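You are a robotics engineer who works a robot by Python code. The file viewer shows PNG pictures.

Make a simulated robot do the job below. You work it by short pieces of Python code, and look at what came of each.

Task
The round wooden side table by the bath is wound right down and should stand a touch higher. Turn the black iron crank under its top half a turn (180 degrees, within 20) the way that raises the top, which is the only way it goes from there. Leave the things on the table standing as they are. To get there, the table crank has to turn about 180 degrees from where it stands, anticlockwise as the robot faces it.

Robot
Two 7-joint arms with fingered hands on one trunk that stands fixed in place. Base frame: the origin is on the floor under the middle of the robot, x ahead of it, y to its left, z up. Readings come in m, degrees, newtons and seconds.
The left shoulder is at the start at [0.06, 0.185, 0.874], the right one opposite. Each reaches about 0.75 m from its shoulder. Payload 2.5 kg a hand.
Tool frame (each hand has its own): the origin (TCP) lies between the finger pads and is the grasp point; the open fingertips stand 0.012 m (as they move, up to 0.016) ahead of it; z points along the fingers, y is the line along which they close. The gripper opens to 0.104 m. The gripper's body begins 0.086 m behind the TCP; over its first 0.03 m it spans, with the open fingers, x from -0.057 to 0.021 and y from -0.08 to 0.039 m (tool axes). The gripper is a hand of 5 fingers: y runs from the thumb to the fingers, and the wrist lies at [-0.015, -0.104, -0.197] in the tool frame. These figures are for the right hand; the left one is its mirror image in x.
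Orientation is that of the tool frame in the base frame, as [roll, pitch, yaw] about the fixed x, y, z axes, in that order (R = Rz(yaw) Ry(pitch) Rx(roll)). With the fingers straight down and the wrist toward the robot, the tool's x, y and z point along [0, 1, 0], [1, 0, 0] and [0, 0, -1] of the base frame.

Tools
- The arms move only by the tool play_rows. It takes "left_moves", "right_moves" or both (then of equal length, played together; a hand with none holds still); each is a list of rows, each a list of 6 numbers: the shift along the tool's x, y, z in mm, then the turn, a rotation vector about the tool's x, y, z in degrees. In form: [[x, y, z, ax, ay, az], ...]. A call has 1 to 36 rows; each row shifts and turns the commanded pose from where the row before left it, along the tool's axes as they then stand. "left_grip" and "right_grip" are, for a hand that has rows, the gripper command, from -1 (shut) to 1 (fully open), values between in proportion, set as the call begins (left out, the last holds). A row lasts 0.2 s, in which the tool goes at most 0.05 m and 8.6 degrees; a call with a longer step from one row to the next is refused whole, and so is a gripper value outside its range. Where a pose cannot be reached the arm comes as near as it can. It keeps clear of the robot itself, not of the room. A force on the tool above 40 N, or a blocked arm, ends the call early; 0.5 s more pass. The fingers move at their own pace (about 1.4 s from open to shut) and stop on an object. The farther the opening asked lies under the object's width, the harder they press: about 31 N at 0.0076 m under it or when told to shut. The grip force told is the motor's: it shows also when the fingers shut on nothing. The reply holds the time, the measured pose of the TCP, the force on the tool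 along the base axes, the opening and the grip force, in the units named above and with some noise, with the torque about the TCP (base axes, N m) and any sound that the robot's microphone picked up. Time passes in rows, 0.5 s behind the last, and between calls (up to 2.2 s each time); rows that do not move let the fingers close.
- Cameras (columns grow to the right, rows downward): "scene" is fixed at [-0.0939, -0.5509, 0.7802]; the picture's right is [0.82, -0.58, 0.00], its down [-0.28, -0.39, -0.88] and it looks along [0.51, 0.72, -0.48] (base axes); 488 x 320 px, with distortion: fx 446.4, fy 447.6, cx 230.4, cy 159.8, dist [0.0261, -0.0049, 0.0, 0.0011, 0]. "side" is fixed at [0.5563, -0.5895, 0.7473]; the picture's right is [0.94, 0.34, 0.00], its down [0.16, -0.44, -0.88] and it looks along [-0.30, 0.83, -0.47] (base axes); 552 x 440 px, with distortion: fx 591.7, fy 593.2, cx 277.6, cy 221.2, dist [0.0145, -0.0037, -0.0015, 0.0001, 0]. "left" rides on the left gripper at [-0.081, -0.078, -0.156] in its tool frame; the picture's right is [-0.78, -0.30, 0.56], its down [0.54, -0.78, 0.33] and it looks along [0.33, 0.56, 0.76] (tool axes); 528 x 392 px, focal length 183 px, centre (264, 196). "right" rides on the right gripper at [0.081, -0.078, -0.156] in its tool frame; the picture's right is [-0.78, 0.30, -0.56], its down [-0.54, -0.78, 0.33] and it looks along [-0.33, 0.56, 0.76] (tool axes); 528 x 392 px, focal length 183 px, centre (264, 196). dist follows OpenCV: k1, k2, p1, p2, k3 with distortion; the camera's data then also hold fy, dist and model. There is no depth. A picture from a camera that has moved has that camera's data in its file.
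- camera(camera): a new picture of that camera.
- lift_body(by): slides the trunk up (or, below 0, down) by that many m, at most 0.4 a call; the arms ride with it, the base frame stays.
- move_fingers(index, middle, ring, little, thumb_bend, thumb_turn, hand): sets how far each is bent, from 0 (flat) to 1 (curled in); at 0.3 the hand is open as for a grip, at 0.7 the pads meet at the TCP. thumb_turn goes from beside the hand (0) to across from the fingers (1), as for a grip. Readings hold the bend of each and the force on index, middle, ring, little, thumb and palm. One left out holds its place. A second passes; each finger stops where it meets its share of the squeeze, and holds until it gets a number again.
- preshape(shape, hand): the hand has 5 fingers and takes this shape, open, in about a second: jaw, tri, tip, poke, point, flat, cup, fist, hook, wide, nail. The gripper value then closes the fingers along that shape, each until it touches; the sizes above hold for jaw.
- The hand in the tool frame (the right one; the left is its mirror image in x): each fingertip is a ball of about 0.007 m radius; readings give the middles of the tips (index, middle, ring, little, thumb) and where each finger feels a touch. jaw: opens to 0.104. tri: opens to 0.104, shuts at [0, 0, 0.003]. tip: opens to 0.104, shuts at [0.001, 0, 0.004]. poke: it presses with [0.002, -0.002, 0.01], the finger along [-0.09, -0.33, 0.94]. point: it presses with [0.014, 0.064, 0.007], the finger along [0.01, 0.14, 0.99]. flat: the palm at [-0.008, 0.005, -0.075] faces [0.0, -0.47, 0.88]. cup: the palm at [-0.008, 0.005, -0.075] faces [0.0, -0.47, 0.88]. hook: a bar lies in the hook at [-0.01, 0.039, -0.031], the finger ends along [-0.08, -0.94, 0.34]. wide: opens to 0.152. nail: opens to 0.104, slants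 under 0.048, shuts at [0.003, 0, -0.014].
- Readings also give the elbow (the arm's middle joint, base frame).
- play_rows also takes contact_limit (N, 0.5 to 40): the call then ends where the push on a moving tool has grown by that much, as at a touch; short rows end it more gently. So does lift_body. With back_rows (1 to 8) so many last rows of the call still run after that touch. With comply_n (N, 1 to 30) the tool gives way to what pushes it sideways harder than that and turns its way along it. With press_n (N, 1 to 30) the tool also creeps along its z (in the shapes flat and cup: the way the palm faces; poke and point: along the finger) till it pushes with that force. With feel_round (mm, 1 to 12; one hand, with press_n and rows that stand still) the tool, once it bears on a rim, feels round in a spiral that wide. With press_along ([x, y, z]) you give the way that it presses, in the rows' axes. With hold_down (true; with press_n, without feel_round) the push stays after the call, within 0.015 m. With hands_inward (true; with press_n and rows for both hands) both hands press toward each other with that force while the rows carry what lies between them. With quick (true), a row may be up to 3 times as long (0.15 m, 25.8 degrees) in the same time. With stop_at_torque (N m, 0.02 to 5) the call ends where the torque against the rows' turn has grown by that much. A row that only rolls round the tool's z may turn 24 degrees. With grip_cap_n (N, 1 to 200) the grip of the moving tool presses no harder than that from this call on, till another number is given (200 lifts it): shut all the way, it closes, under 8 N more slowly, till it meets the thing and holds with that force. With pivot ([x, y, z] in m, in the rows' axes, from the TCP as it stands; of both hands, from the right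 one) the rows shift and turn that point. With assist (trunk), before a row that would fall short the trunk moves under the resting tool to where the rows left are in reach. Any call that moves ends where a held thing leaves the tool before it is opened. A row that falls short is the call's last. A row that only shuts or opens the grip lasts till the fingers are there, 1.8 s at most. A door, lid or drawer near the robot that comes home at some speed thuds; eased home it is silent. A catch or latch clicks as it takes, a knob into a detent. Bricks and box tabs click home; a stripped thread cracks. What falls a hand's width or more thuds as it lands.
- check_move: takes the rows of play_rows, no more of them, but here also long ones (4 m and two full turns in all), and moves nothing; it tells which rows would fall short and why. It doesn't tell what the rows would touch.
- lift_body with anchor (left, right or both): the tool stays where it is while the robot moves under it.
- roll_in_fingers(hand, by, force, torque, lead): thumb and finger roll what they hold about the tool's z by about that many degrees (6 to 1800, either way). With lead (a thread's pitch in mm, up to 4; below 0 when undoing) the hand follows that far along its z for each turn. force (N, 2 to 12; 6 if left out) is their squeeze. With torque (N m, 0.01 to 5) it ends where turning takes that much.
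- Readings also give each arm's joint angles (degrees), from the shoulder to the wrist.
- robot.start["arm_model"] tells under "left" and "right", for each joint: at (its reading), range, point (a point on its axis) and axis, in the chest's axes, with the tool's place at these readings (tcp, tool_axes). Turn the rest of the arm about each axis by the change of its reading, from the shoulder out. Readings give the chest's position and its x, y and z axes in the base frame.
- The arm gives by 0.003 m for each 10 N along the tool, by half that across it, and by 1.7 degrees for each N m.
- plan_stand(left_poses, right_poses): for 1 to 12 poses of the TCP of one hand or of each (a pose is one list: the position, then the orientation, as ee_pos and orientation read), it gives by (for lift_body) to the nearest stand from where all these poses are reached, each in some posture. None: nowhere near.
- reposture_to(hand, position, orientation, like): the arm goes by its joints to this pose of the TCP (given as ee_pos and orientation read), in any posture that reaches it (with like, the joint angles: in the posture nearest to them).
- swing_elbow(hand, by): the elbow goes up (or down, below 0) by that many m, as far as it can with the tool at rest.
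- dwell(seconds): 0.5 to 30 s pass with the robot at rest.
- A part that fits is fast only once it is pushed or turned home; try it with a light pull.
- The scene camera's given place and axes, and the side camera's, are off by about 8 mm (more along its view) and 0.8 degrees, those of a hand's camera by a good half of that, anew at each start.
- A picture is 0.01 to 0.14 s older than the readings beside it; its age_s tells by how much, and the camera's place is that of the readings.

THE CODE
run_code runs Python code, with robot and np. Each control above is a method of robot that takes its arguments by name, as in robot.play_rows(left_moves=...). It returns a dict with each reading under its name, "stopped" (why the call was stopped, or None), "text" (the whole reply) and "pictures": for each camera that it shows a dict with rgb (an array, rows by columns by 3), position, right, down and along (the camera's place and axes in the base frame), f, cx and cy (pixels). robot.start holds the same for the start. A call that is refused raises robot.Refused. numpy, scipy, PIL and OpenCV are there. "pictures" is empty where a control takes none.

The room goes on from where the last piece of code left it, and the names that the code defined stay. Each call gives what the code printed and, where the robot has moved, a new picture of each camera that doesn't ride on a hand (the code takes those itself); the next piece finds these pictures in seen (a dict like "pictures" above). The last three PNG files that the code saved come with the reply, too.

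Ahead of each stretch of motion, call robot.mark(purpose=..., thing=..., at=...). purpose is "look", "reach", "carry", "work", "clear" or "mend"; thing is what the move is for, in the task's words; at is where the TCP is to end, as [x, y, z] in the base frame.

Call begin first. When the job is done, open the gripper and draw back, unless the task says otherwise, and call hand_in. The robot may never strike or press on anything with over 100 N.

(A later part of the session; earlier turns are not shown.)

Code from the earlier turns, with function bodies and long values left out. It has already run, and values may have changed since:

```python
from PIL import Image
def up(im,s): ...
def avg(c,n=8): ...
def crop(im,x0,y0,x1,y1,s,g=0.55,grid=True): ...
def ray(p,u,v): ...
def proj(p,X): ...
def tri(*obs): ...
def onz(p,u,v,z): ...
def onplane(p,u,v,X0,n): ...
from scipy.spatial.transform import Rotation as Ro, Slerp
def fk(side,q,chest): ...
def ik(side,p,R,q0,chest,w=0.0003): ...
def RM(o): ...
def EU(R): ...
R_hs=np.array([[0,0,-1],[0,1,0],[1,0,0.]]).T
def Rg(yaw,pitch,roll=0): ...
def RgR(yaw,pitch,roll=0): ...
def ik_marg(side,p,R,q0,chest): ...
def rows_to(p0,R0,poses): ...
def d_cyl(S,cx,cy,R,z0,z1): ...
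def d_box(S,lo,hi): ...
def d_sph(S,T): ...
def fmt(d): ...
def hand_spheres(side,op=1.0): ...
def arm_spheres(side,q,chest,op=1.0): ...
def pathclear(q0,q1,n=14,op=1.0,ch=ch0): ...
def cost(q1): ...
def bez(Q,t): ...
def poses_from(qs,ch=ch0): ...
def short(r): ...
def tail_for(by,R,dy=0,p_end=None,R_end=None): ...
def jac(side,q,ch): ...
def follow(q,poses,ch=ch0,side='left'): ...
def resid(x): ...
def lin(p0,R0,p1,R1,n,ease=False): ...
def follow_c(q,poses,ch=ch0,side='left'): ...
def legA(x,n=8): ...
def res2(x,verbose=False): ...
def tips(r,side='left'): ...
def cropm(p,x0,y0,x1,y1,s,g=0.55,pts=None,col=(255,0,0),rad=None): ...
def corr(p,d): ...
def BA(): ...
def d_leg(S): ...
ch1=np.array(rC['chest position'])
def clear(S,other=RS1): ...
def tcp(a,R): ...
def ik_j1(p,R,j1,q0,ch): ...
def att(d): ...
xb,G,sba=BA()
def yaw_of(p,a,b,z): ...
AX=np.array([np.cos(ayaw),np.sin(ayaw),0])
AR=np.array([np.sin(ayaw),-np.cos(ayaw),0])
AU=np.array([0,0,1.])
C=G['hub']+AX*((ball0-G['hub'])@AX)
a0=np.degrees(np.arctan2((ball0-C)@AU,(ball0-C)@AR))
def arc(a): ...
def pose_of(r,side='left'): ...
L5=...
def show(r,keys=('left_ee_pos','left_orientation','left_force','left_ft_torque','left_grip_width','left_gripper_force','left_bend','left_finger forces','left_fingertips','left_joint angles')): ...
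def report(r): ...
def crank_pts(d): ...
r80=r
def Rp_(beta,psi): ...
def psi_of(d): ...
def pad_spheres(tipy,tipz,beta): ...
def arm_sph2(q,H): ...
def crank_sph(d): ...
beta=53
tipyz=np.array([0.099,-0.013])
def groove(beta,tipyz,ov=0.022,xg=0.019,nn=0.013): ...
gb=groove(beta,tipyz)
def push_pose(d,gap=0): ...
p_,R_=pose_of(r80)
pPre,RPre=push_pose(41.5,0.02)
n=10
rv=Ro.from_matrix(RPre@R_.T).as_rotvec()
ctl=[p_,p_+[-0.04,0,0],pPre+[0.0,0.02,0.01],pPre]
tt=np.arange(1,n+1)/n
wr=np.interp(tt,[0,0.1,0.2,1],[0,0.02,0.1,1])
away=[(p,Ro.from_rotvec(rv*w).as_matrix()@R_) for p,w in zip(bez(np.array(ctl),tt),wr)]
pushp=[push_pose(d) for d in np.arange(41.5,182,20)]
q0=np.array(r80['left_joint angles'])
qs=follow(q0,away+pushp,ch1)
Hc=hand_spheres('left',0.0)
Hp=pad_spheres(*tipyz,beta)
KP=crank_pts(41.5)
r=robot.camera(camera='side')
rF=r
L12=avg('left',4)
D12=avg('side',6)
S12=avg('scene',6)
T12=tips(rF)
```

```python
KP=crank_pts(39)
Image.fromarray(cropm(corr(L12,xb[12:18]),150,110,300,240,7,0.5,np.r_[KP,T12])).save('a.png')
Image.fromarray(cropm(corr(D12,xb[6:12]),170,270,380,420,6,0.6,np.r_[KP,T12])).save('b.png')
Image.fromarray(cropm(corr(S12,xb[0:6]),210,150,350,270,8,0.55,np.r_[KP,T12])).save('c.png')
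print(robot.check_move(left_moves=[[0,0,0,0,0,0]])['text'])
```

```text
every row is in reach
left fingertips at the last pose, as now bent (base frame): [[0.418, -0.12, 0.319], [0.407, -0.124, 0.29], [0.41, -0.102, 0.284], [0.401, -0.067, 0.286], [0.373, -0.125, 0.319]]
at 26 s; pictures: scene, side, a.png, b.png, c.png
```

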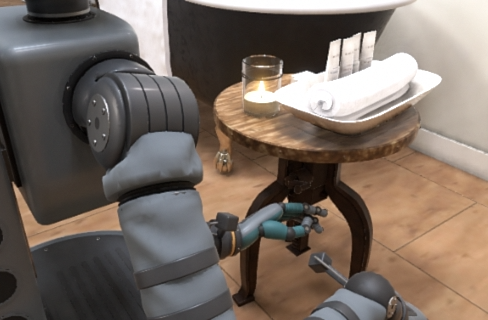

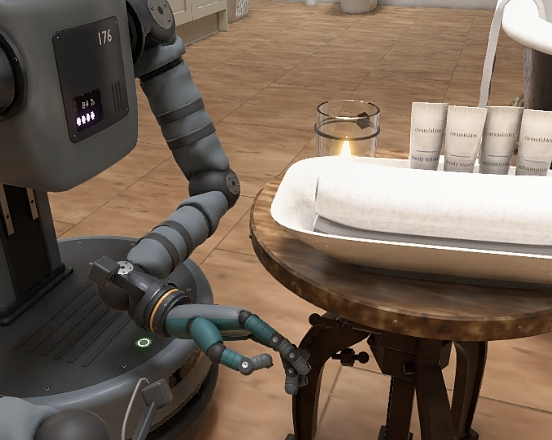

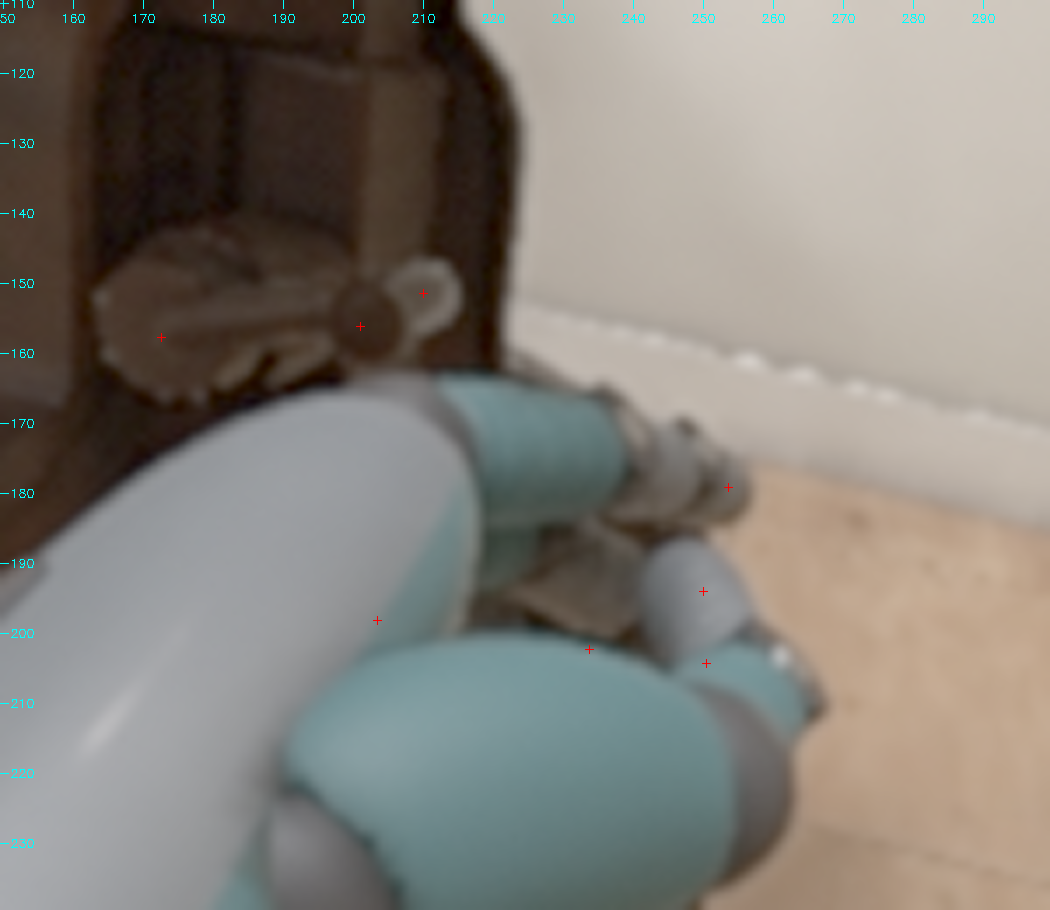

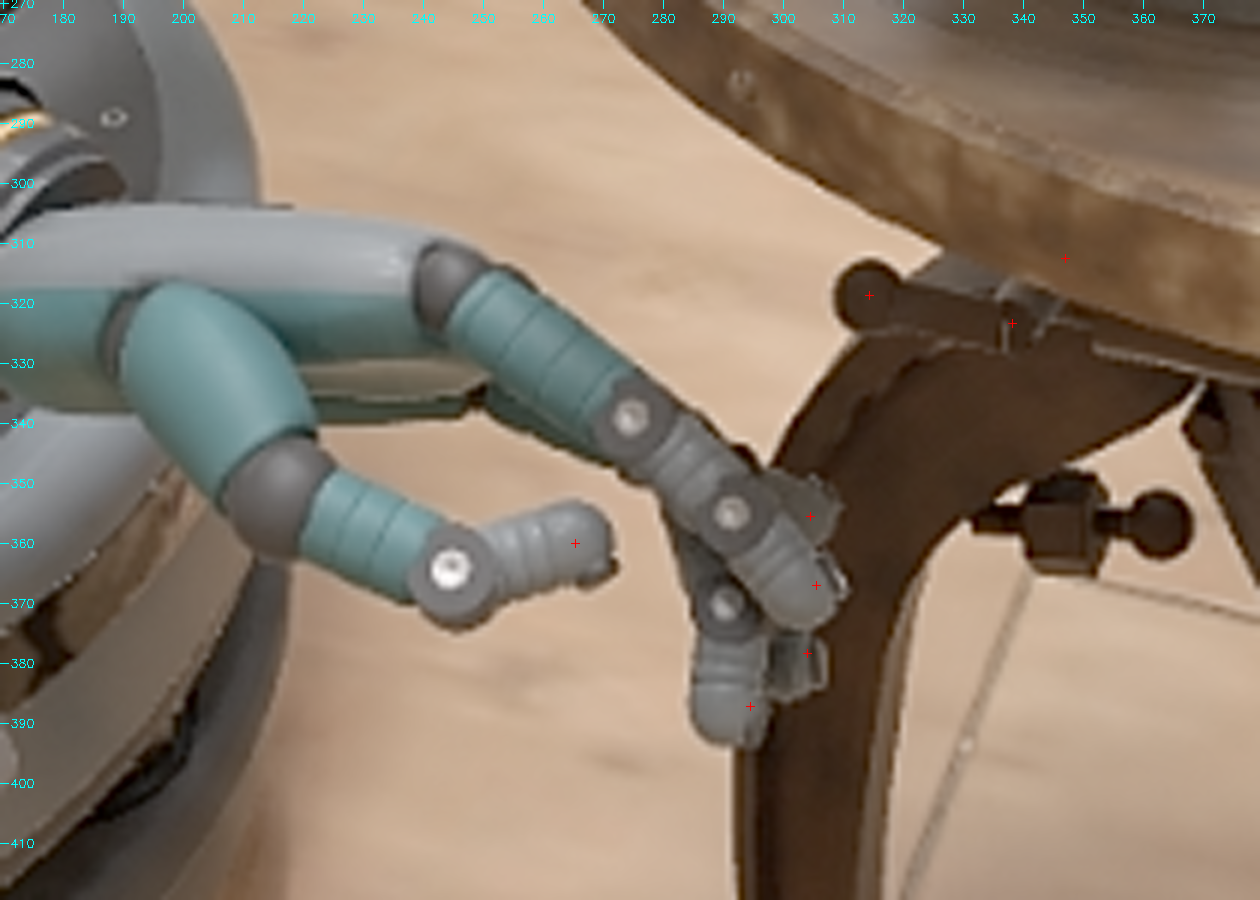

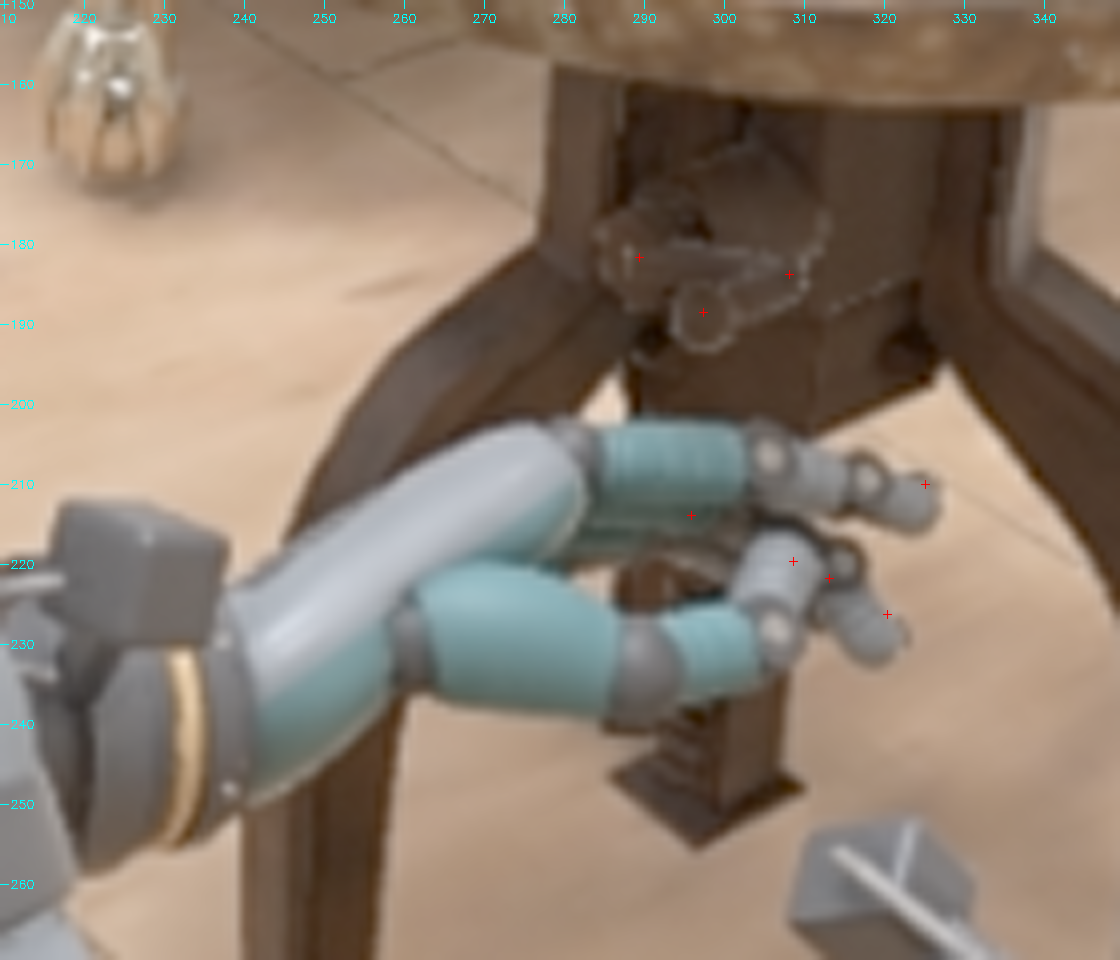

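```python
r=robot.dwell(seconds=0.6); show(r); rF=r
L12=avg('left',4); D12=avg('side',6); S12=avg('scene',6); T12=tips(rF); print(T12)
Image.fromarray(cropm(corr(L12,xb[12:18]),150,110,300,240,7,0.5,np.r_[KP,T12])).save('a.png')
Image.fromarray(cropm(corr(D12,xb[6:12]),170,270,380,420,6,0.6,np.r_[KP,T12])).save('b.png')
Image.fromarray(cropm(corr(S12,xb[0:6]),210,150,350,270,8,0.55,np.r_[KP,T12])).save('c.png')
```

```text
stopped: None
time_s: 26.9
left_ee_pos: [0.3644, -0.1496, 0.2829]
left_orientation: [142.4, 50.6, 90.5]
left_force: [0.6, 0.7, -0.3]
left_mean force: [-0.04, -0.01, 0.24]
left_ft_torque: [0.01, -0.03, -0.01]
left_grip_width: 0.0441
left_gripper_force: 0.1
left_shape: fingers
left_bend: [0.07, 0.16, 0.07, 0.05, 1.0, 0.54]
left_finger forces: [0.1, 0.0, 0.0, 0.0, 0.0, 0.0]
left_fingertips: [[-0.0095, 0.0872, -0.0158], [0.0101, 0.0829, -0.0023], [0.0326, 0.0902, -0.016], [0.0504, 0.0726, -0.0315], [-0.0213, 0.0305, -0.0266]]
left_joint angles: [24.3, 4.3, -94.4, 94.5, 123.4, 82.4, -37.9]
left_elbow: [0.1685, 0.1862, 0.3575]
[[ 0.423 -0.104  0.332]
 [ 0.428 -0.102  0.308]
 [ 0.425 -0.076  0.301]
 [ 0.402 -0.064  0.288]
 [ 0.372 -0.132  0.325]]
at 27 s; pictures: scene, side, a.png, b.png, c.png
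```

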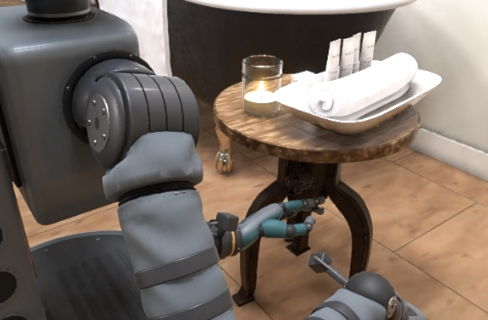

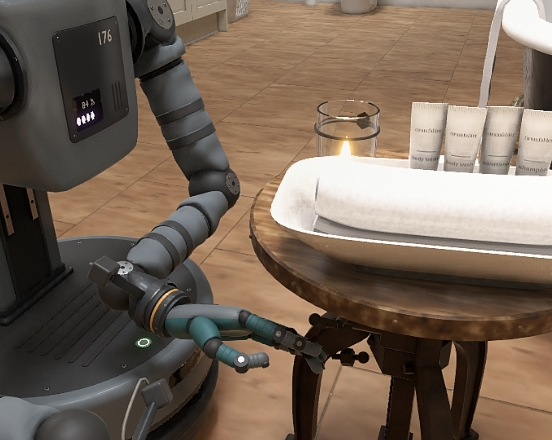

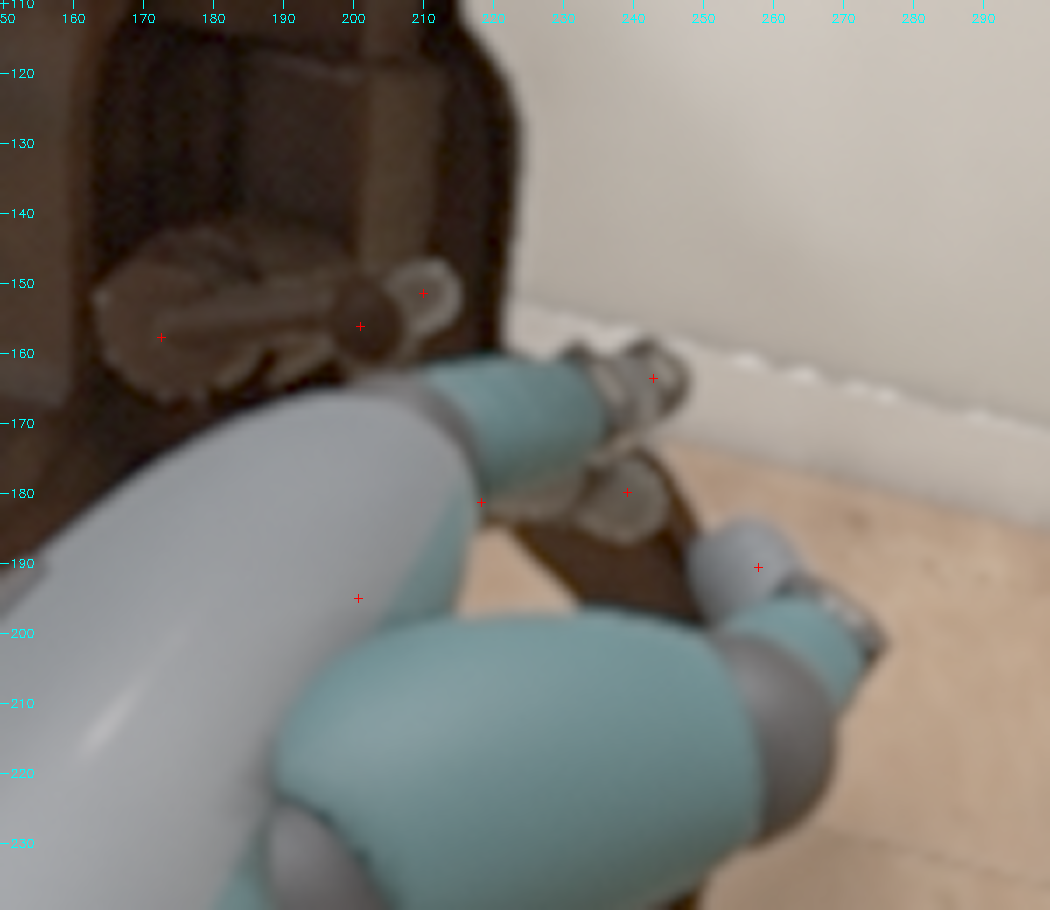

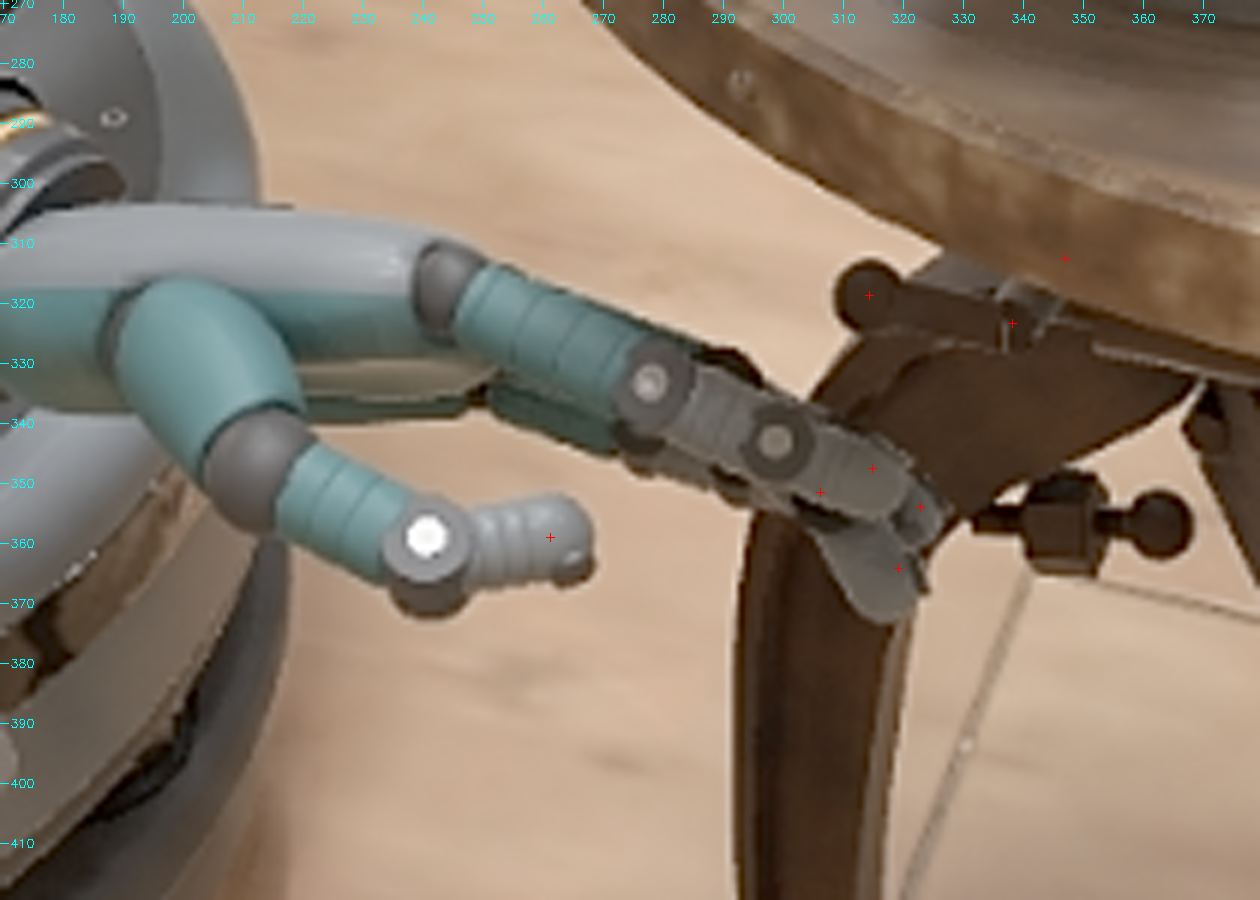

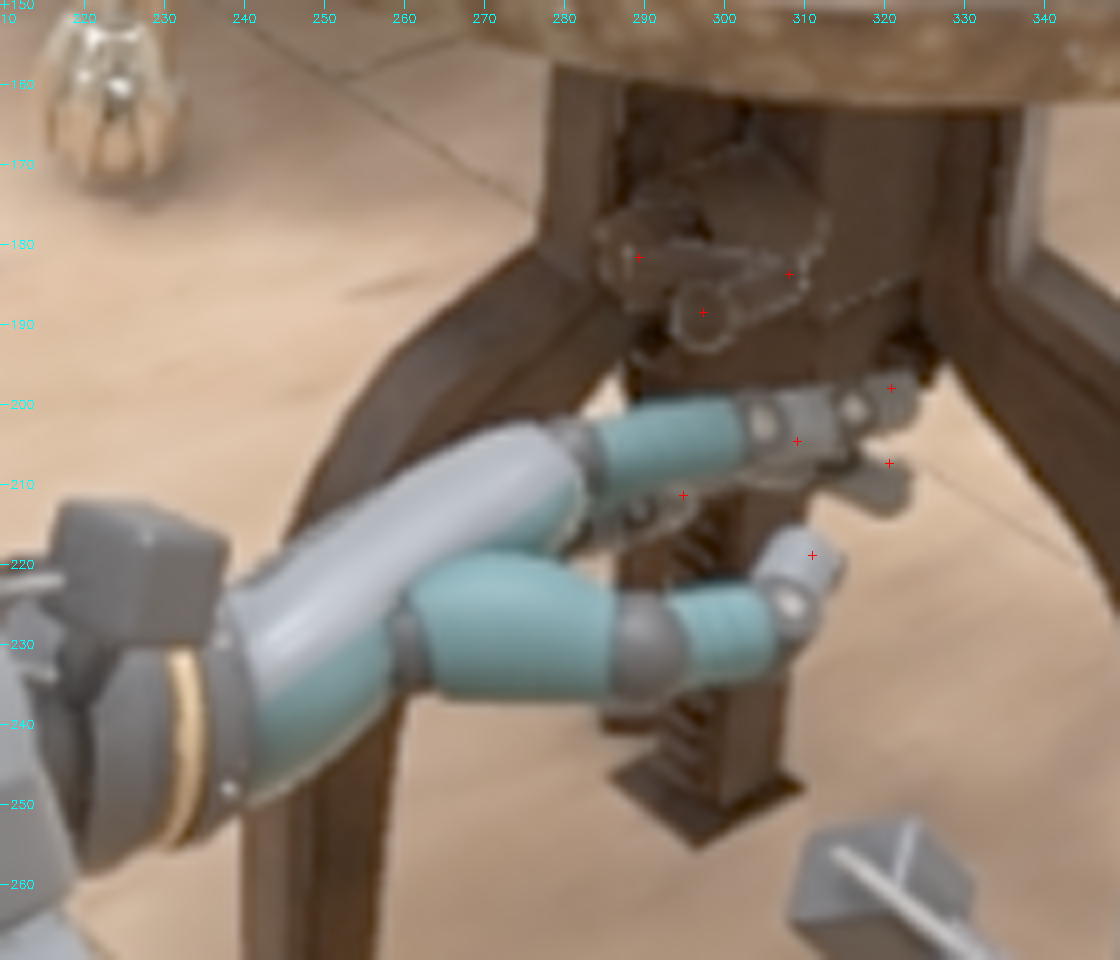

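```python
Sc=corr(S12,xb[0:6]);Dc=corr(D12,xb[6:12]); p_,R_=pose_of(rF)
J={}
for n_,s_,d_ in [('thumbIP',(308.5,225.2),(240.5,359)),('thumbMCP',(291,230.5),(212,346)),('idxDIP',(316.5,201),(299,343)),('idxPIP',(305,202.5),(278,333.3)),('idxMCP',(281,207),(244,317))]:
    X,e=tri((Sc,*s_),(Dc,*d_)); J[n_]=R_.T@(X-p_); print(n_,J[n_],e)
v=J['idxDIP']-J['idxPIP']; print('mid phalanx',np.degrees(np.arctan2(v[1],v[2])))
v=np.array(rF['left_fingertips'][0])-J['idxPIP']; print('PIP->tip',np.degrees(np.arctan2(v[1],v[2])))
print('ball',tri((Sc,297.2,189.3),(Dc,314.2,318.7),(corr(L12,xb[12:18]),201.7,155.8)))
def ang(b): v=b-C; return np.degrees(np.arctan2(v@AU,v@AR))-a0, np.hypot(v@AU,v@AR), v@AX
print(ang(tri((Sc,297.2,189.3),(Dc,314.2,318.7),(corr(L12,xb[12:18]),201.7,155.8))[0]))
```

```text
thumbIP [-0.032  0.011 -0.033] [0.0008, 0.0008]
thumbMCP [-0.031 -0.013 -0.059] [0.0017, 0.0017]
idxDIP [-0.015  0.073 -0.025] [0.001, 0.001]
idxPIP [-0.017  0.057 -0.045] [0.0007, 0.0007]
idxMCP [-0.01   0.028 -0.081] [0.0008, 0.0008]
mid phalanx 39.77349284944098
PIP->tip 46.01039881747664
ball (array([ 0.409, -0.059,  0.333]), [0.0011, 0.0006, 0.0007])
(np.float64(38.80855831859988), np.float64(0.054006069538001106), np.float64(-0.0005771553313772798))
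at 27 s; pictures: none, as the robot has not moved
```

```python
beta=42; rad=0.0535
fv=np.array([0,np.sin(np.radians(beta)),np.cos(np.radians(beta))]); nv=np.array([0,fv[2],-fv[1]])
tipI=np.array([-0.0095,0.0885,-0.0175])
gb=tipI+[0.010,0,0]-fv*0.011+nv*0.012
def psi_of(d): return np.interp(d,[39,180],[-42,52])
def push_pose(d,gap=0,g=None):
    R=Rp_(beta,psi_of(d)); return arc(a0+d)-R@(gb if g is None else g)-R@nv*gap,R
S=[]
for t_ in [tipI,(0.0105,0.094,-0.012),(0.0326,0.0915,-0.017),(0.0504,0.0726,-0.0315)]:
    for s_,r_ in [(0,0.008),(0.02,0.009),(0.04,0.01),(0.06,0.011),(0.085,0.013)]: S.append((*(np.array(t_)-fv*s_),r_))
S+=[(-0.024,0.03,-0.027,0.009),(-0.027,0.011,-0.033,0.013),(-0.024,-0.013,-0.059,0.014),(-0.018,-0.02,-0.08,0.019),(-0.01,-0.025,-0.1,0.02)]
Hp=np.r_[np.array(S),hand_spheres('left')[24:]]
d0=38.8; ds=np.linspace(d0,180,8)
pT,RT=push_pose(d0,-0.001)
appr=lin(p_,R_,pT,RT,5)
pushp=[push_pose(d) for d in ds]
qs=follow(np.array(rF['left_joint angles']),appr+pushp,ch1)
for q,d in zip(qs[5:],ds): S=arm_sph2(q,Hp); print(round(d),q.round(0),fmt(clear(S)),'hub',d_sph(S,crank_sph(d)[-1:]).min().round(3),'arm',d_sph(S,crank_sph(d)[4:-1]).min().round(3))
ck=robot.check_move(left_moves=rows_to(p_,R_,appr+pushp)); print(ck['text']); print(np.array(rows_to(p_,R_,appr)).round(1))
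```

```text
39 [ 22.   1. -95.  85. 116.  89. -34.] top=0.082 base=0.030 estop=0.040 torso=0.040 leg=0.045 other=0.072 hub 0.023 arm 0.004
59 [ 22.   3. -93.  90. 114.  89. -25.] top=0.063 base=0.051 estop=0.053 torso=0.038 leg=0.050 other=0.080 hub 0.02 arm 0.004
79 [ 22.   5. -92.  96. 113.  88. -16.] top=0.043 base=0.070 estop=0.065 torso=0.038 leg=0.049 other=0.101 hub 0.017 arm 0.003
99 [ 21.   8. -90. 102. 112.  88.  -6.] top=0.023 base=0.077 estop=0.072 torso=0.034 leg=0.039 other=0.125 hub 0.014 arm 0.002
119 [ 20.  11. -89. 106. 110.  87.   6.] top=0.010 base=0.078 estop=0.077 torso=0.031 leg=0.025 other=0.142 hub 0.012 arm 0.001
140 [ 19.  15. -87. 110. 108.  86.  19.] top=0.006 base=0.081 estop=0.080 torso=0.029 leg=0.015 other=0.156 hub 0.01 arm 0.001
160 [ 18.  18. -86. 112. 106.  85.  34.] top=0.011 base=0.083 estop=0.078 torso=0.028 leg=0.013 other=0.167 hub 0.01 arm -0.001
180 [ 16.  20. -85. 112. 104.  84.  50.] top=0.022 base=0.083 estop=0.073 torso=0.030 leg=0.013 other=0.175 hub 0.01 arm -0.002
every row is in reach
left fingertips at the last pose, as now bent (base frame): [[0.419, 0.043, 0.348], [0.427, 0.019, 0.345], [0.421, 0.012, 0.321], [0.397, -0.006, 0.311], [0.373, 0.029, 0.383]]
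[[ 4.5  3.4 -0.8 -2.2  0.4  0.3]
 [ 4.5  3.4 -0.6 -2.2  0.4  0.3]
 [ 4.5  3.4 -0.5 -2.2  0.4  0.3]
 [ 4.5  3.4 -0.3 -2.2  0.4  0.3]
 [ 4.5  3.4 -0.2 -2.2  0.4  0.3]]
at 27 s; pictures: scene, side
```

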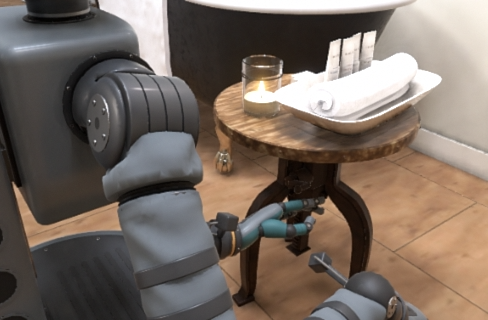

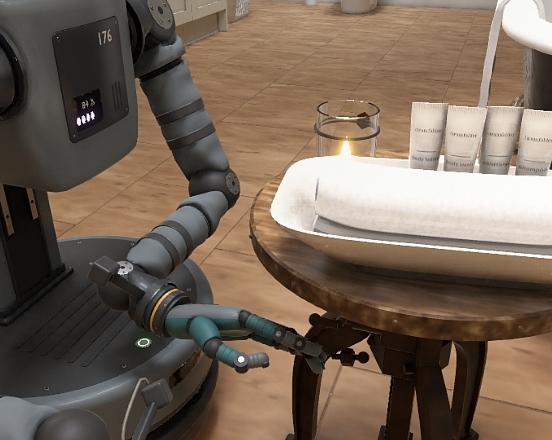

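```python
def psi_of(d): return np.interp(d,[39,120,140,180],[-42,0,14,50])
pushp=[push_pose(d) for d in ds]
qs=follow(np.array(rF['left_joint angles']),appr+pushp,ch1)
for q,d in zip(qs[5:],ds): S=arm_sph2(q,Hp); print(round(d),fmt(clear(S)),'arm',d_sph(S,crank_sph(d)[4:-1]).min().round(3))
robot.mark(purpose='reach',thing='table crank',at=[float(v) for v in pT])
r=robot.play_rows(left_moves=rows_to(p_,R_,appr),contact_limit=3); show(r); rT=r
L13=avg('left',4); D13=avg('side',6); S13=avg('scene',6); T13=tips(rT)
p,R=pose_of(r); print('ball in tool',R.T@(arc(a0+d0)-p),gb)
Image.fromarray(cropm(corr(L13,xb[12:18]),180,115,280,205,10,0.5,np.r_[KP,T13])).save('a.png')
Image.fromarray(cropm(corr(D13,xb[6:12]),250,290,370,380,9,0.55,np.r_[KP,T13])).save('b.png')
Image.fromarray(cropm(corr(S13,xb[0:6]),250,155,335,225,12,0.5,np.r_[KP,T13])).save('c.png')
```

```text
39 top=0.082 base=0.030 estop=0.040 torso=0.040 leg=0.045 other=0.072 arm 0.004
59 top=0.064 base=0.050 estop=0.053 torso=0.039 leg=0.047 other=0.080 arm 0.003
79 top=0.049 base=0.067 estop=0.063 torso=0.040 leg=0.046 other=0.098 arm 0.002
99 top=0.033 base=0.078 estop=0.070 torso=0.036 leg=0.036 other=0.122 arm 0.001
119 top=0.022 base=0.080 estop=0.074 torso=0.034 leg=0.024 other=0.142 arm -0.0
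140 top=0.016 base=0.082 estop=0.075 torso=0.033 leg=0.015 other=0.157 arm -0.001
160 top=0.015 base=0.083 estop=0.075 torso=0.031 leg=0.013 other=0.168 arm -0.002
180 top=0.023 base=0.083 estop=0.071 torso=0.031 leg=0.013 other=0.175 arm -0.002
stopped: stopped in row 4 (left hand): the force on the tool changed by as much as was asked; the commanded pose now lies on the row's line, as far along as the tool got
time_s: 28.2
left_ee_pos: [0.3681, -0.1421, 0.2794]
left_orientation: [138.9, 49.3, 90.9]
left_force: [0.6, -5.3, -3.2]
left_ft_torque: [-0.04, 0.21, -0.28]
left_grip_width: 0.051
left_gripper_force: 2.8
left_shape: fingers
left_bend: [0.05, 0.04, 0.05, 0.04, 1.0, 0.26]
left_finger forces: [0.0, 5.4, 0.0, 0.0, 0.1, 0.0]
left_fingertips: [[-0.0115, 0.0907, -0.0182], [0.0116, 0.1011, -0.0131], [0.0307, 0.0916, -0.0174], [0.0522, 0.0731, -0.0321], [-0.0378, 0.0322, -0.0345]]
left_touch: [-, [0.0123, 0.0923, -0.0398], -, -, -]
left_joint angles: [23.0, 3.1, -94.5, 91.1, 120.0, 84.7, -37.0]
left_elbow: [0.166, 0.1784, 0.354]
left joints allow a turn about the tool's z of: [200.0, -40.0]
stopped in row 4 (left hand): the force on the tool changed by as much as was asked; the commanded pose now lies on the row's line, as far along as the tool got
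ball in tool [ 0.014  0.097 -0.046] [ 0.001  0.09  -0.034]
at 28 s; pictures: scene, side, a.png, b.png, c.png
```

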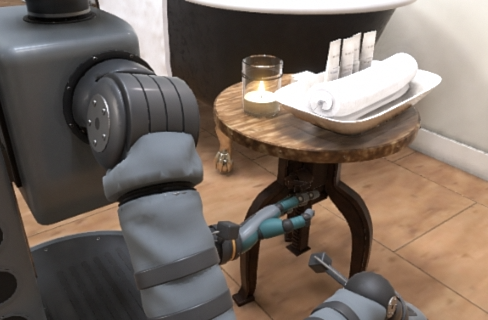

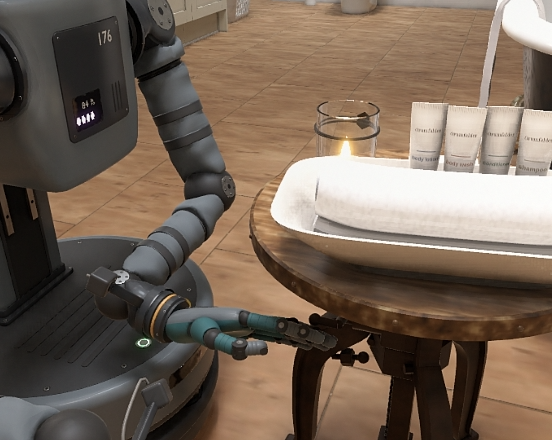

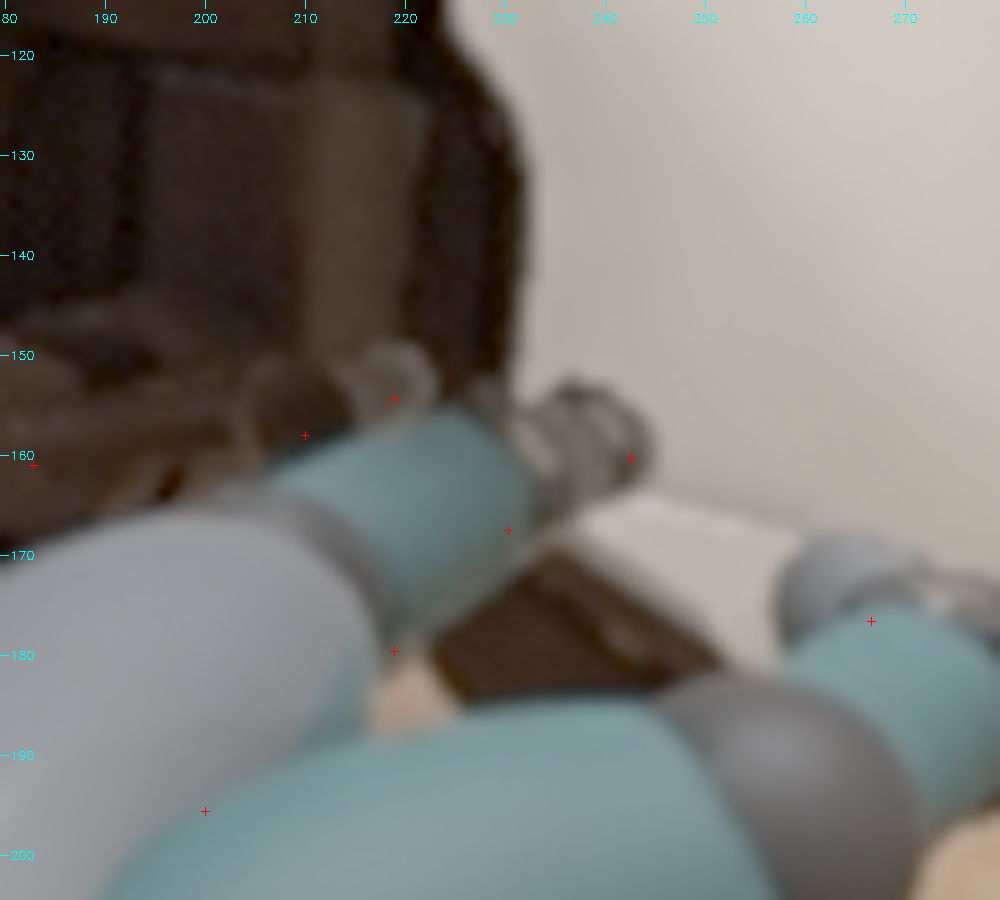

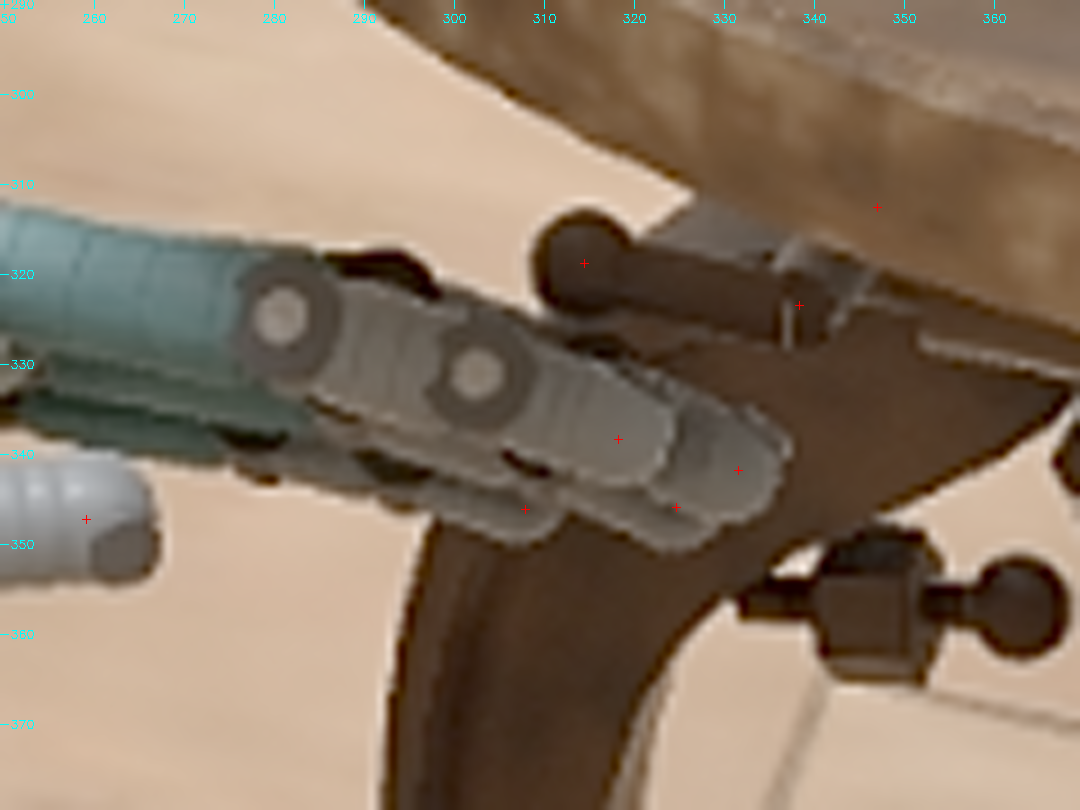

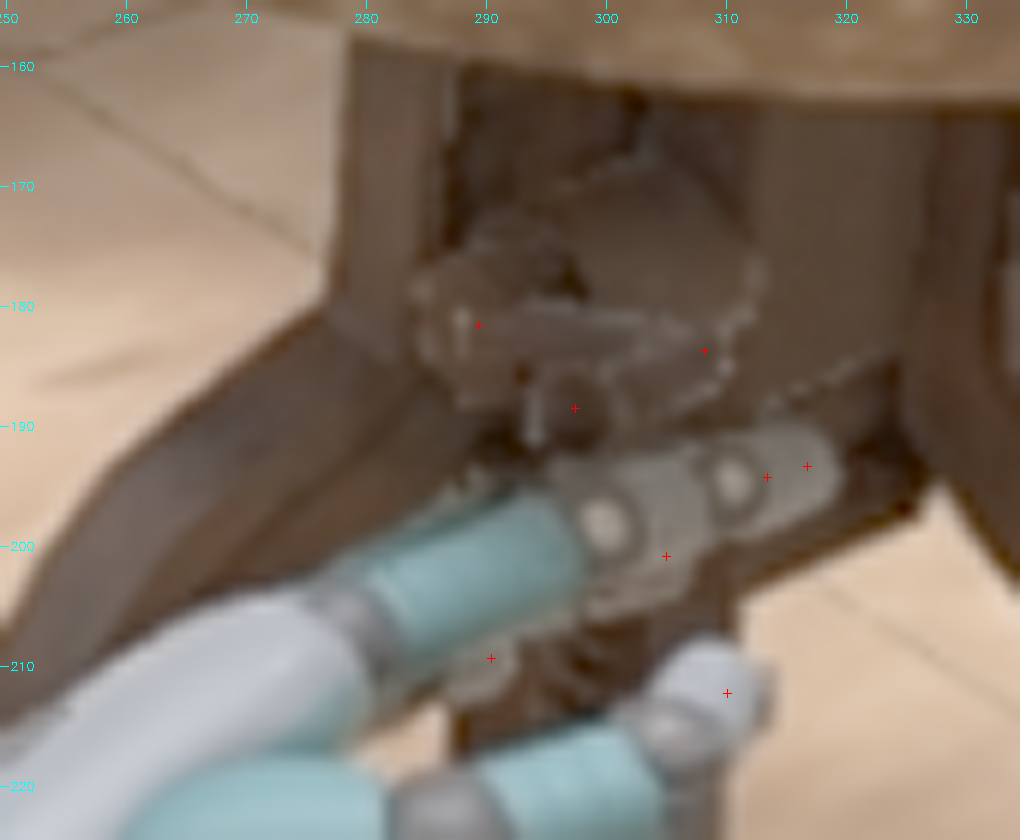

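```python
beta=46; fv=np.array([0,np.sin(np.radians(beta)),np.cos(np.radians(beta))]); nv=np.array([0,fv[2],-fv[1]])
p_,R_=pose_of(rT); bnow=R_.T@(arc(a0+d0)-p_)
gb=bnow+[0.009,0,0]-0.004*nv+0.002*fv; print(gb)
def psi_of(d): return np.interp(d,[39,110,140,160,180],[-41,-8,9,22,37])
def push_pose(d,gap=0,g=None):
    R=Ro.from_euler('y',-np.interp(d,[80,130],[0,5]),degrees=True).as_matrix()@Rp_(beta,psi_of(d))
    return arc(a0+d)-R@(gb if g is None else g)-R@nv*gap,R
S=[]
for t_ in rT['left_fingertips'][:4]:
    for s_,r_ in [(0,0.008),(0.02,0.01),(0.04,0.011),(0.06,0.011),(0.085,0.013)]: S.append((*(np.array(t_)-fv*s_+nv*0.002),r_))
S+=[(-0.007,0.0,0.0,0.009),(-0.007,-0.022,-0.014,0.012),(-0.006,-0.036,-0.047,0.014),(-0.004,-0.04,-0.075,0.019),(0,-0.035,-0.1,0.02)]
Hp=np.r_[np.array(S),hand_spheres('left')[24:]]
ds=np.linspace(d0,180,9); pushp=[push_pose(d) for d in ds]
qs=follow(np.array(rT['left_joint angles']),pushp,ch1)
for q,d in zip(qs,ds): S=arm_sph2(q,Hp); print(round(d),q.round(0),fmt(clear(S)),'hub',d_sph(S,crank_sph(d)[-1:]).min().round(3),'arm',d_sph(S,crank_sph(d)[4:-1]).min().round(3))
print(robot.check_move(left_moves=rows_to(p_,R_,pushp))['text'])
Image.fromarray(np.rot90(crop(L5['rgb'],230,40,470,330,4,0.45,False),1)).save('a.png')
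Image.fromarray(crop(L12['rgb'],0,0,528,392,2,0.5,False)).save('b.png')
```

```text
[ 0.023  0.095 -0.042]
39 [ 23.   0. -94.  88. 119.  87. -37.] top=0.069 base=0.050 estop=0.057 torso=0.038 leg=0.065 other=0.050 hub 0.041 arm 0.005
56 [ 23.   2. -93.  94. 118.  87. -33.] top=0.049 base=0.068 estop=0.067 torso=0.037 leg=0.067 other=0.050 hub 0.038 arm 0.005
74 [ 23.   5. -92.  99. 117.  86. -29.] top=0.033 base=0.080 estop=0.075 torso=0.036 leg=0.063 other=0.061 hub 0.035 arm 0.005
92 [ 23.   8. -91. 103. 115.  86. -22.] top=0.024 base=0.081 estop=0.078 torso=0.034 leg=0.049 other=0.079 hub 0.032 arm 0.005
109 [ 23.  11. -91. 106. 111.  85. -13.] top=0.020 base=0.083 estop=0.078 torso=0.034 leg=0.033 other=0.099 hub 0.029 arm 0.006
127 [ 22.  15. -91. 108. 107.  84.  -1.] top=0.020 base=0.086 estop=0.076 torso=0.035 leg=0.018 other=0.122 hub 0.027 arm 0.006
145 [ 21.  18. -91. 110. 105.  83.  11.] top=0.016 base=0.084 estop=0.073 torso=0.034 leg=0.009 other=0.144 hub 0.026 arm 0.006
162 [ 21.  21. -91. 111. 102.  83.  25.] top=0.010 base=0.077 estop=0.064 torso=0.036 leg=0.010 other=0.167 hub 0.024 arm 0.005
180 [ 20.  24. -90. 110.  99.  83.  41.] top=0.008 base=0.066 estop=0.053 torso=0.040 leg=0.010 other=0.188 hub 0.023 arm 0.005
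every row is in reach
left fingertips at the last pose, as now bent (base frame): [[0.416, 0.05, 0.37], [0.428, 0.04, 0.351], [0.42, 0.026, 0.337], [0.399, 0.011, 0.319], [0.36, 0.043, 0.404]]
at 28 s; pictures: scene, side, a.png, b.png
```

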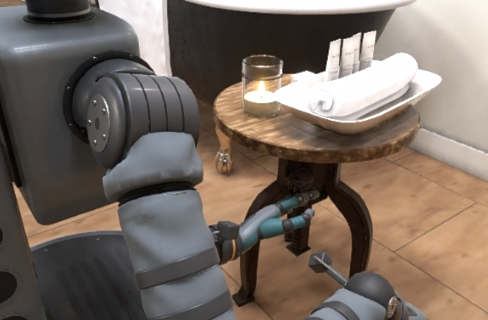

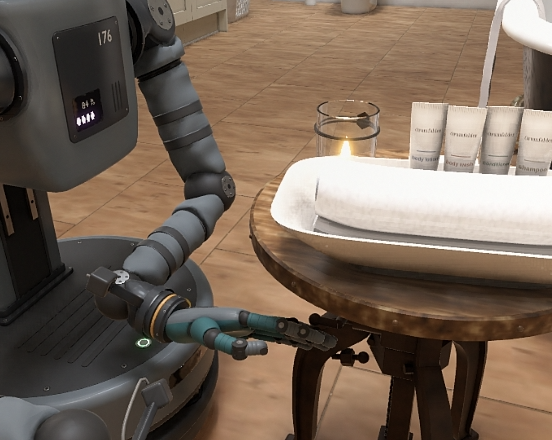

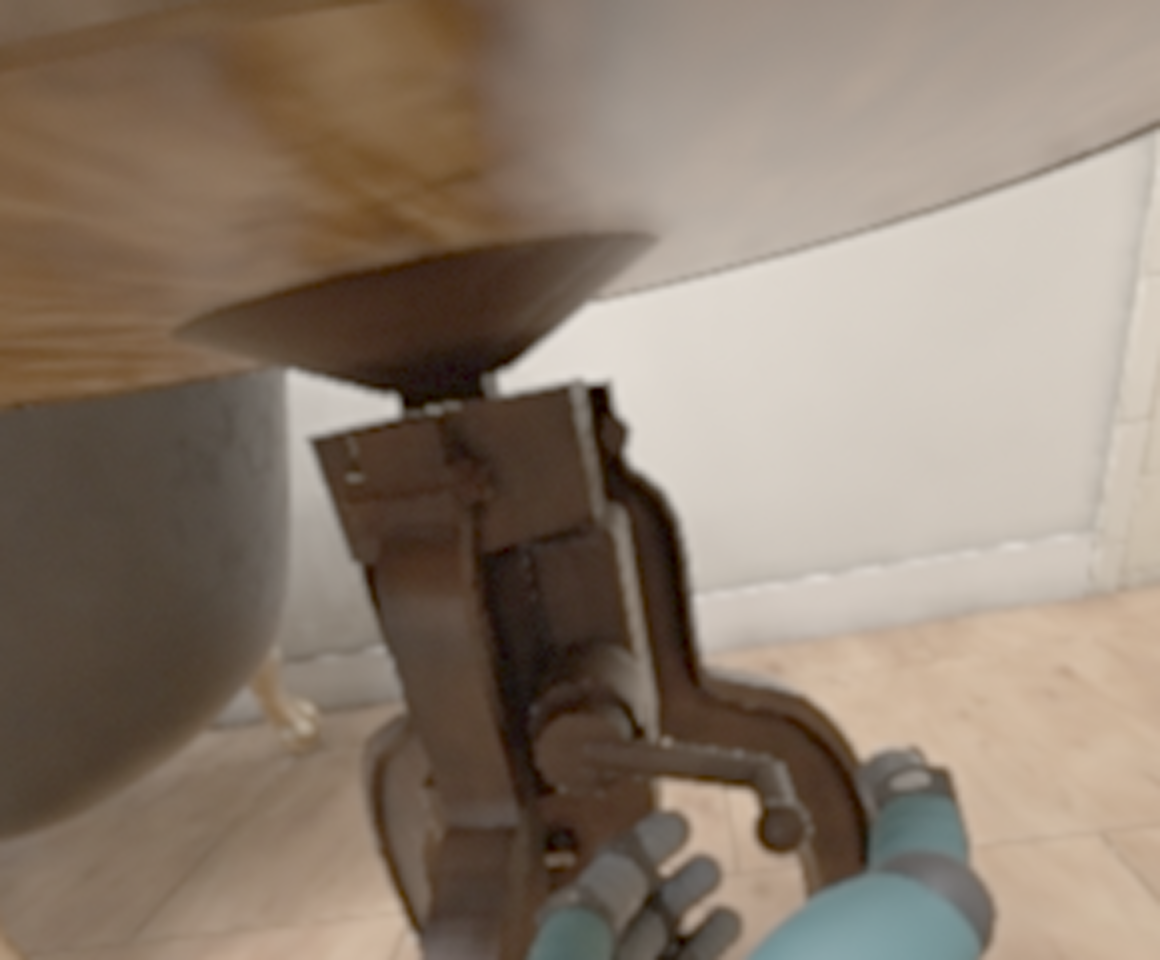

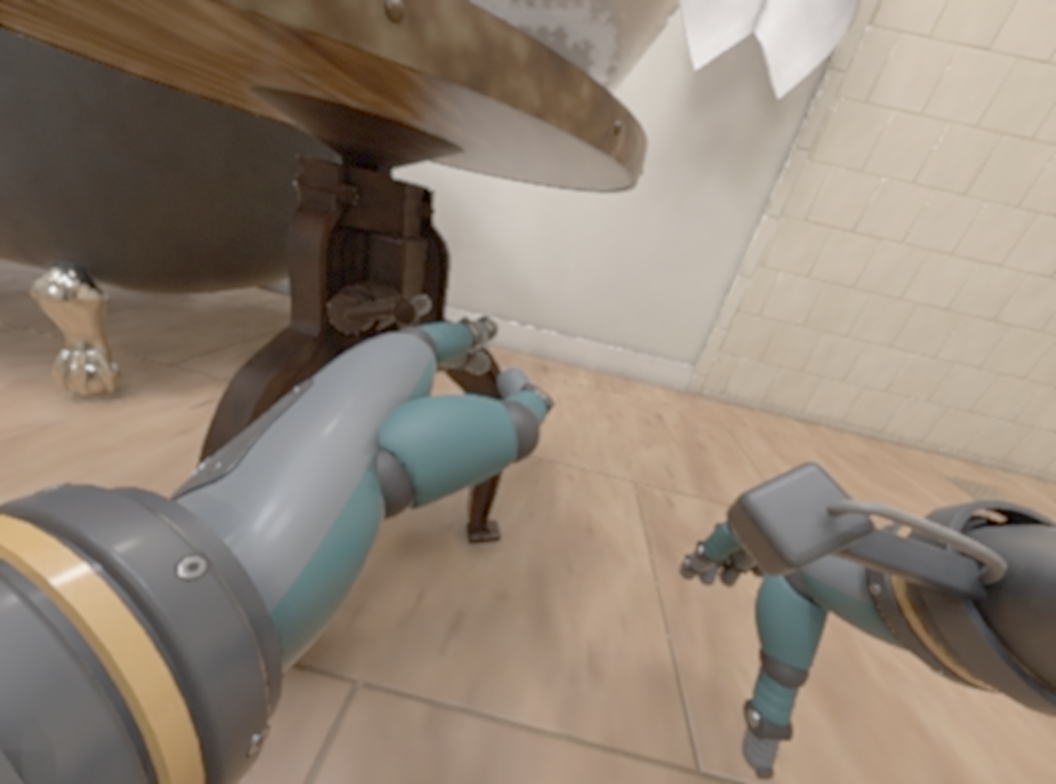

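```python
robot.mark(purpose='work',thing='table crank',at=[float(v) for v in push_pose(180)[0]])
r=robot.move_fingers(hand='left',thumb_bend=0.74,thumb_turn=1.0); show(r)
p_,R_=pose_of(r); F=np.array(r['left_mean force']); print(F)
pcmd=p_-F*0.0004
seg=[push_pose(d0,0.005),push_pose(d0,0.001)]+[push_pose(d) for d in (42,47,53,59,65,71,76)]
print(np.array(rows_to(pcmd,R_,seg)).round(1))
r=robot.play_rows(left_moves=rows_to(pcmd,R_,seg)); pc,Rc=seg[-1]
bt=gb; show(r); report(r); r76=r
print('deflection',pose_of(r)[0]-pc)
L14=avg('left',4); D14=avg('side',6); S14=avg('scene',6)
KP=np.r_[crank_pts(76),crank_pts(60)[:1],crank_pts(45)[:1]]
Image.fromarray(cropm(corr(L14,xb[12:18]),170,115,290,215,9,0.5,KP)).save('a.png')
Image.fromarray(cropm(corr(S14,xb[0:6]),250,140,335,215,12,0.5,KP)).save('c.png')
```

```text
stopped: None
time_s: 29.5
left_ee_pos: [0.3672, -0.1402, 0.2806]
left_orientation: [138.5, 49.3, 90.6]
left_force: [-1.2, -3.6, -1.8]
left_mean force: [-0.53, -3.19, -2.26]
left_ft_torque: [0.05, 0.06, -0.12]
left_grip_width: 0.0863
left_gripper_force: 1.4
left_shape: fingers
left_bend: [0.05, 0.04, 0.05, 0.04, 0.86, 0.29]
left_finger forces: [0.0, 4.2, 0.0, 0.1, 0.1, 0.0]
left_fingertips: [[-0.01, 0.0907, -0.0184], [0.015, 0.1012, -0.0139], [0.0307, 0.0916, -0.0174], [0.0522, 0.0731, -0.0321], [-0.0595, 0.0027, -0.017]]
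left_touch: [-, [0.0133, 0.0907, -0.0385], -, -, -]
left_joint angles: [23.0, 3.1, -94.5, 91.1, 119.8, 84.9, -37.0]
left_elbow: [0.1645, 0.1801, 0.3551]
[-0.53 -3.19 -2.26]
[[-9.  -1.7  7.8 -2.8  0.4  0. ]
 [-0.   2.8 -2.9  0.   0.   0. ]
 [-3.6  3.  -3.1  0.  -1.  -1. ]
 [-5.7  3.7 -3.8 -0.  -1.7 -1.6]
 [-6.6  4.5 -4.7  0.  -2.  -1.9]
 [-6.3  4.6 -4.7 -0.  -2.  -1.9]
 [-6.   4.6 -4.8 -0.  -2.  -1.9]
 [-5.6  4.7 -4.8  0.  -2.  -1.9]
 [-4.5  3.9 -4.   0.  -1.7 -1.6]]
stopped: None
time_s: 31.8
left_ee_pos: [0.3717, -0.1359, 0.3398]
left_orientation: [135.9, 66.3, 91.2]
left_force: [1.0, -0.9, 0.2]
left_ft_torque: [0.04, 0.0, -0.03]
left_grip_width: 0.0944
left_gripper_force: 0.9
left_shape: fingers
left_bend: [0.05, 0.06, 0.05, 0.04, 0.76, 0.28]
left_finger forces: [0.0, 1.4, 0.1, 0.1, 0.0, 0.0]
left_fingertips: [[-0.01, 0.0907, -0.0184], [0.0104, 0.0989, -0.0118], [0.0379, 0.091, -0.0156], [0.0522, 0.0731, -0.0321], [-0.0656, -0.0029, -0.0169]]
left_touch: [-, [0.0161, 0.0897, -0.0354], -, -, -]
left_joint angles: [22.6, 4.4, -91.2, 99.3, 116.3, 86.3, -27.7]
left_elbow: [0.1639, 0.1856, 0.3553]
left joints allow a turn about the tool's z of: [220.0, -60.0]
turned 73.6  r 0.0533 ax 0.0000  F rad 0.7 tan -0.7 ax 1.0
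deflection [ 0.001 -0.002 -0.001]
at 32 s; pictures: scene, side, a.png, c.png
```

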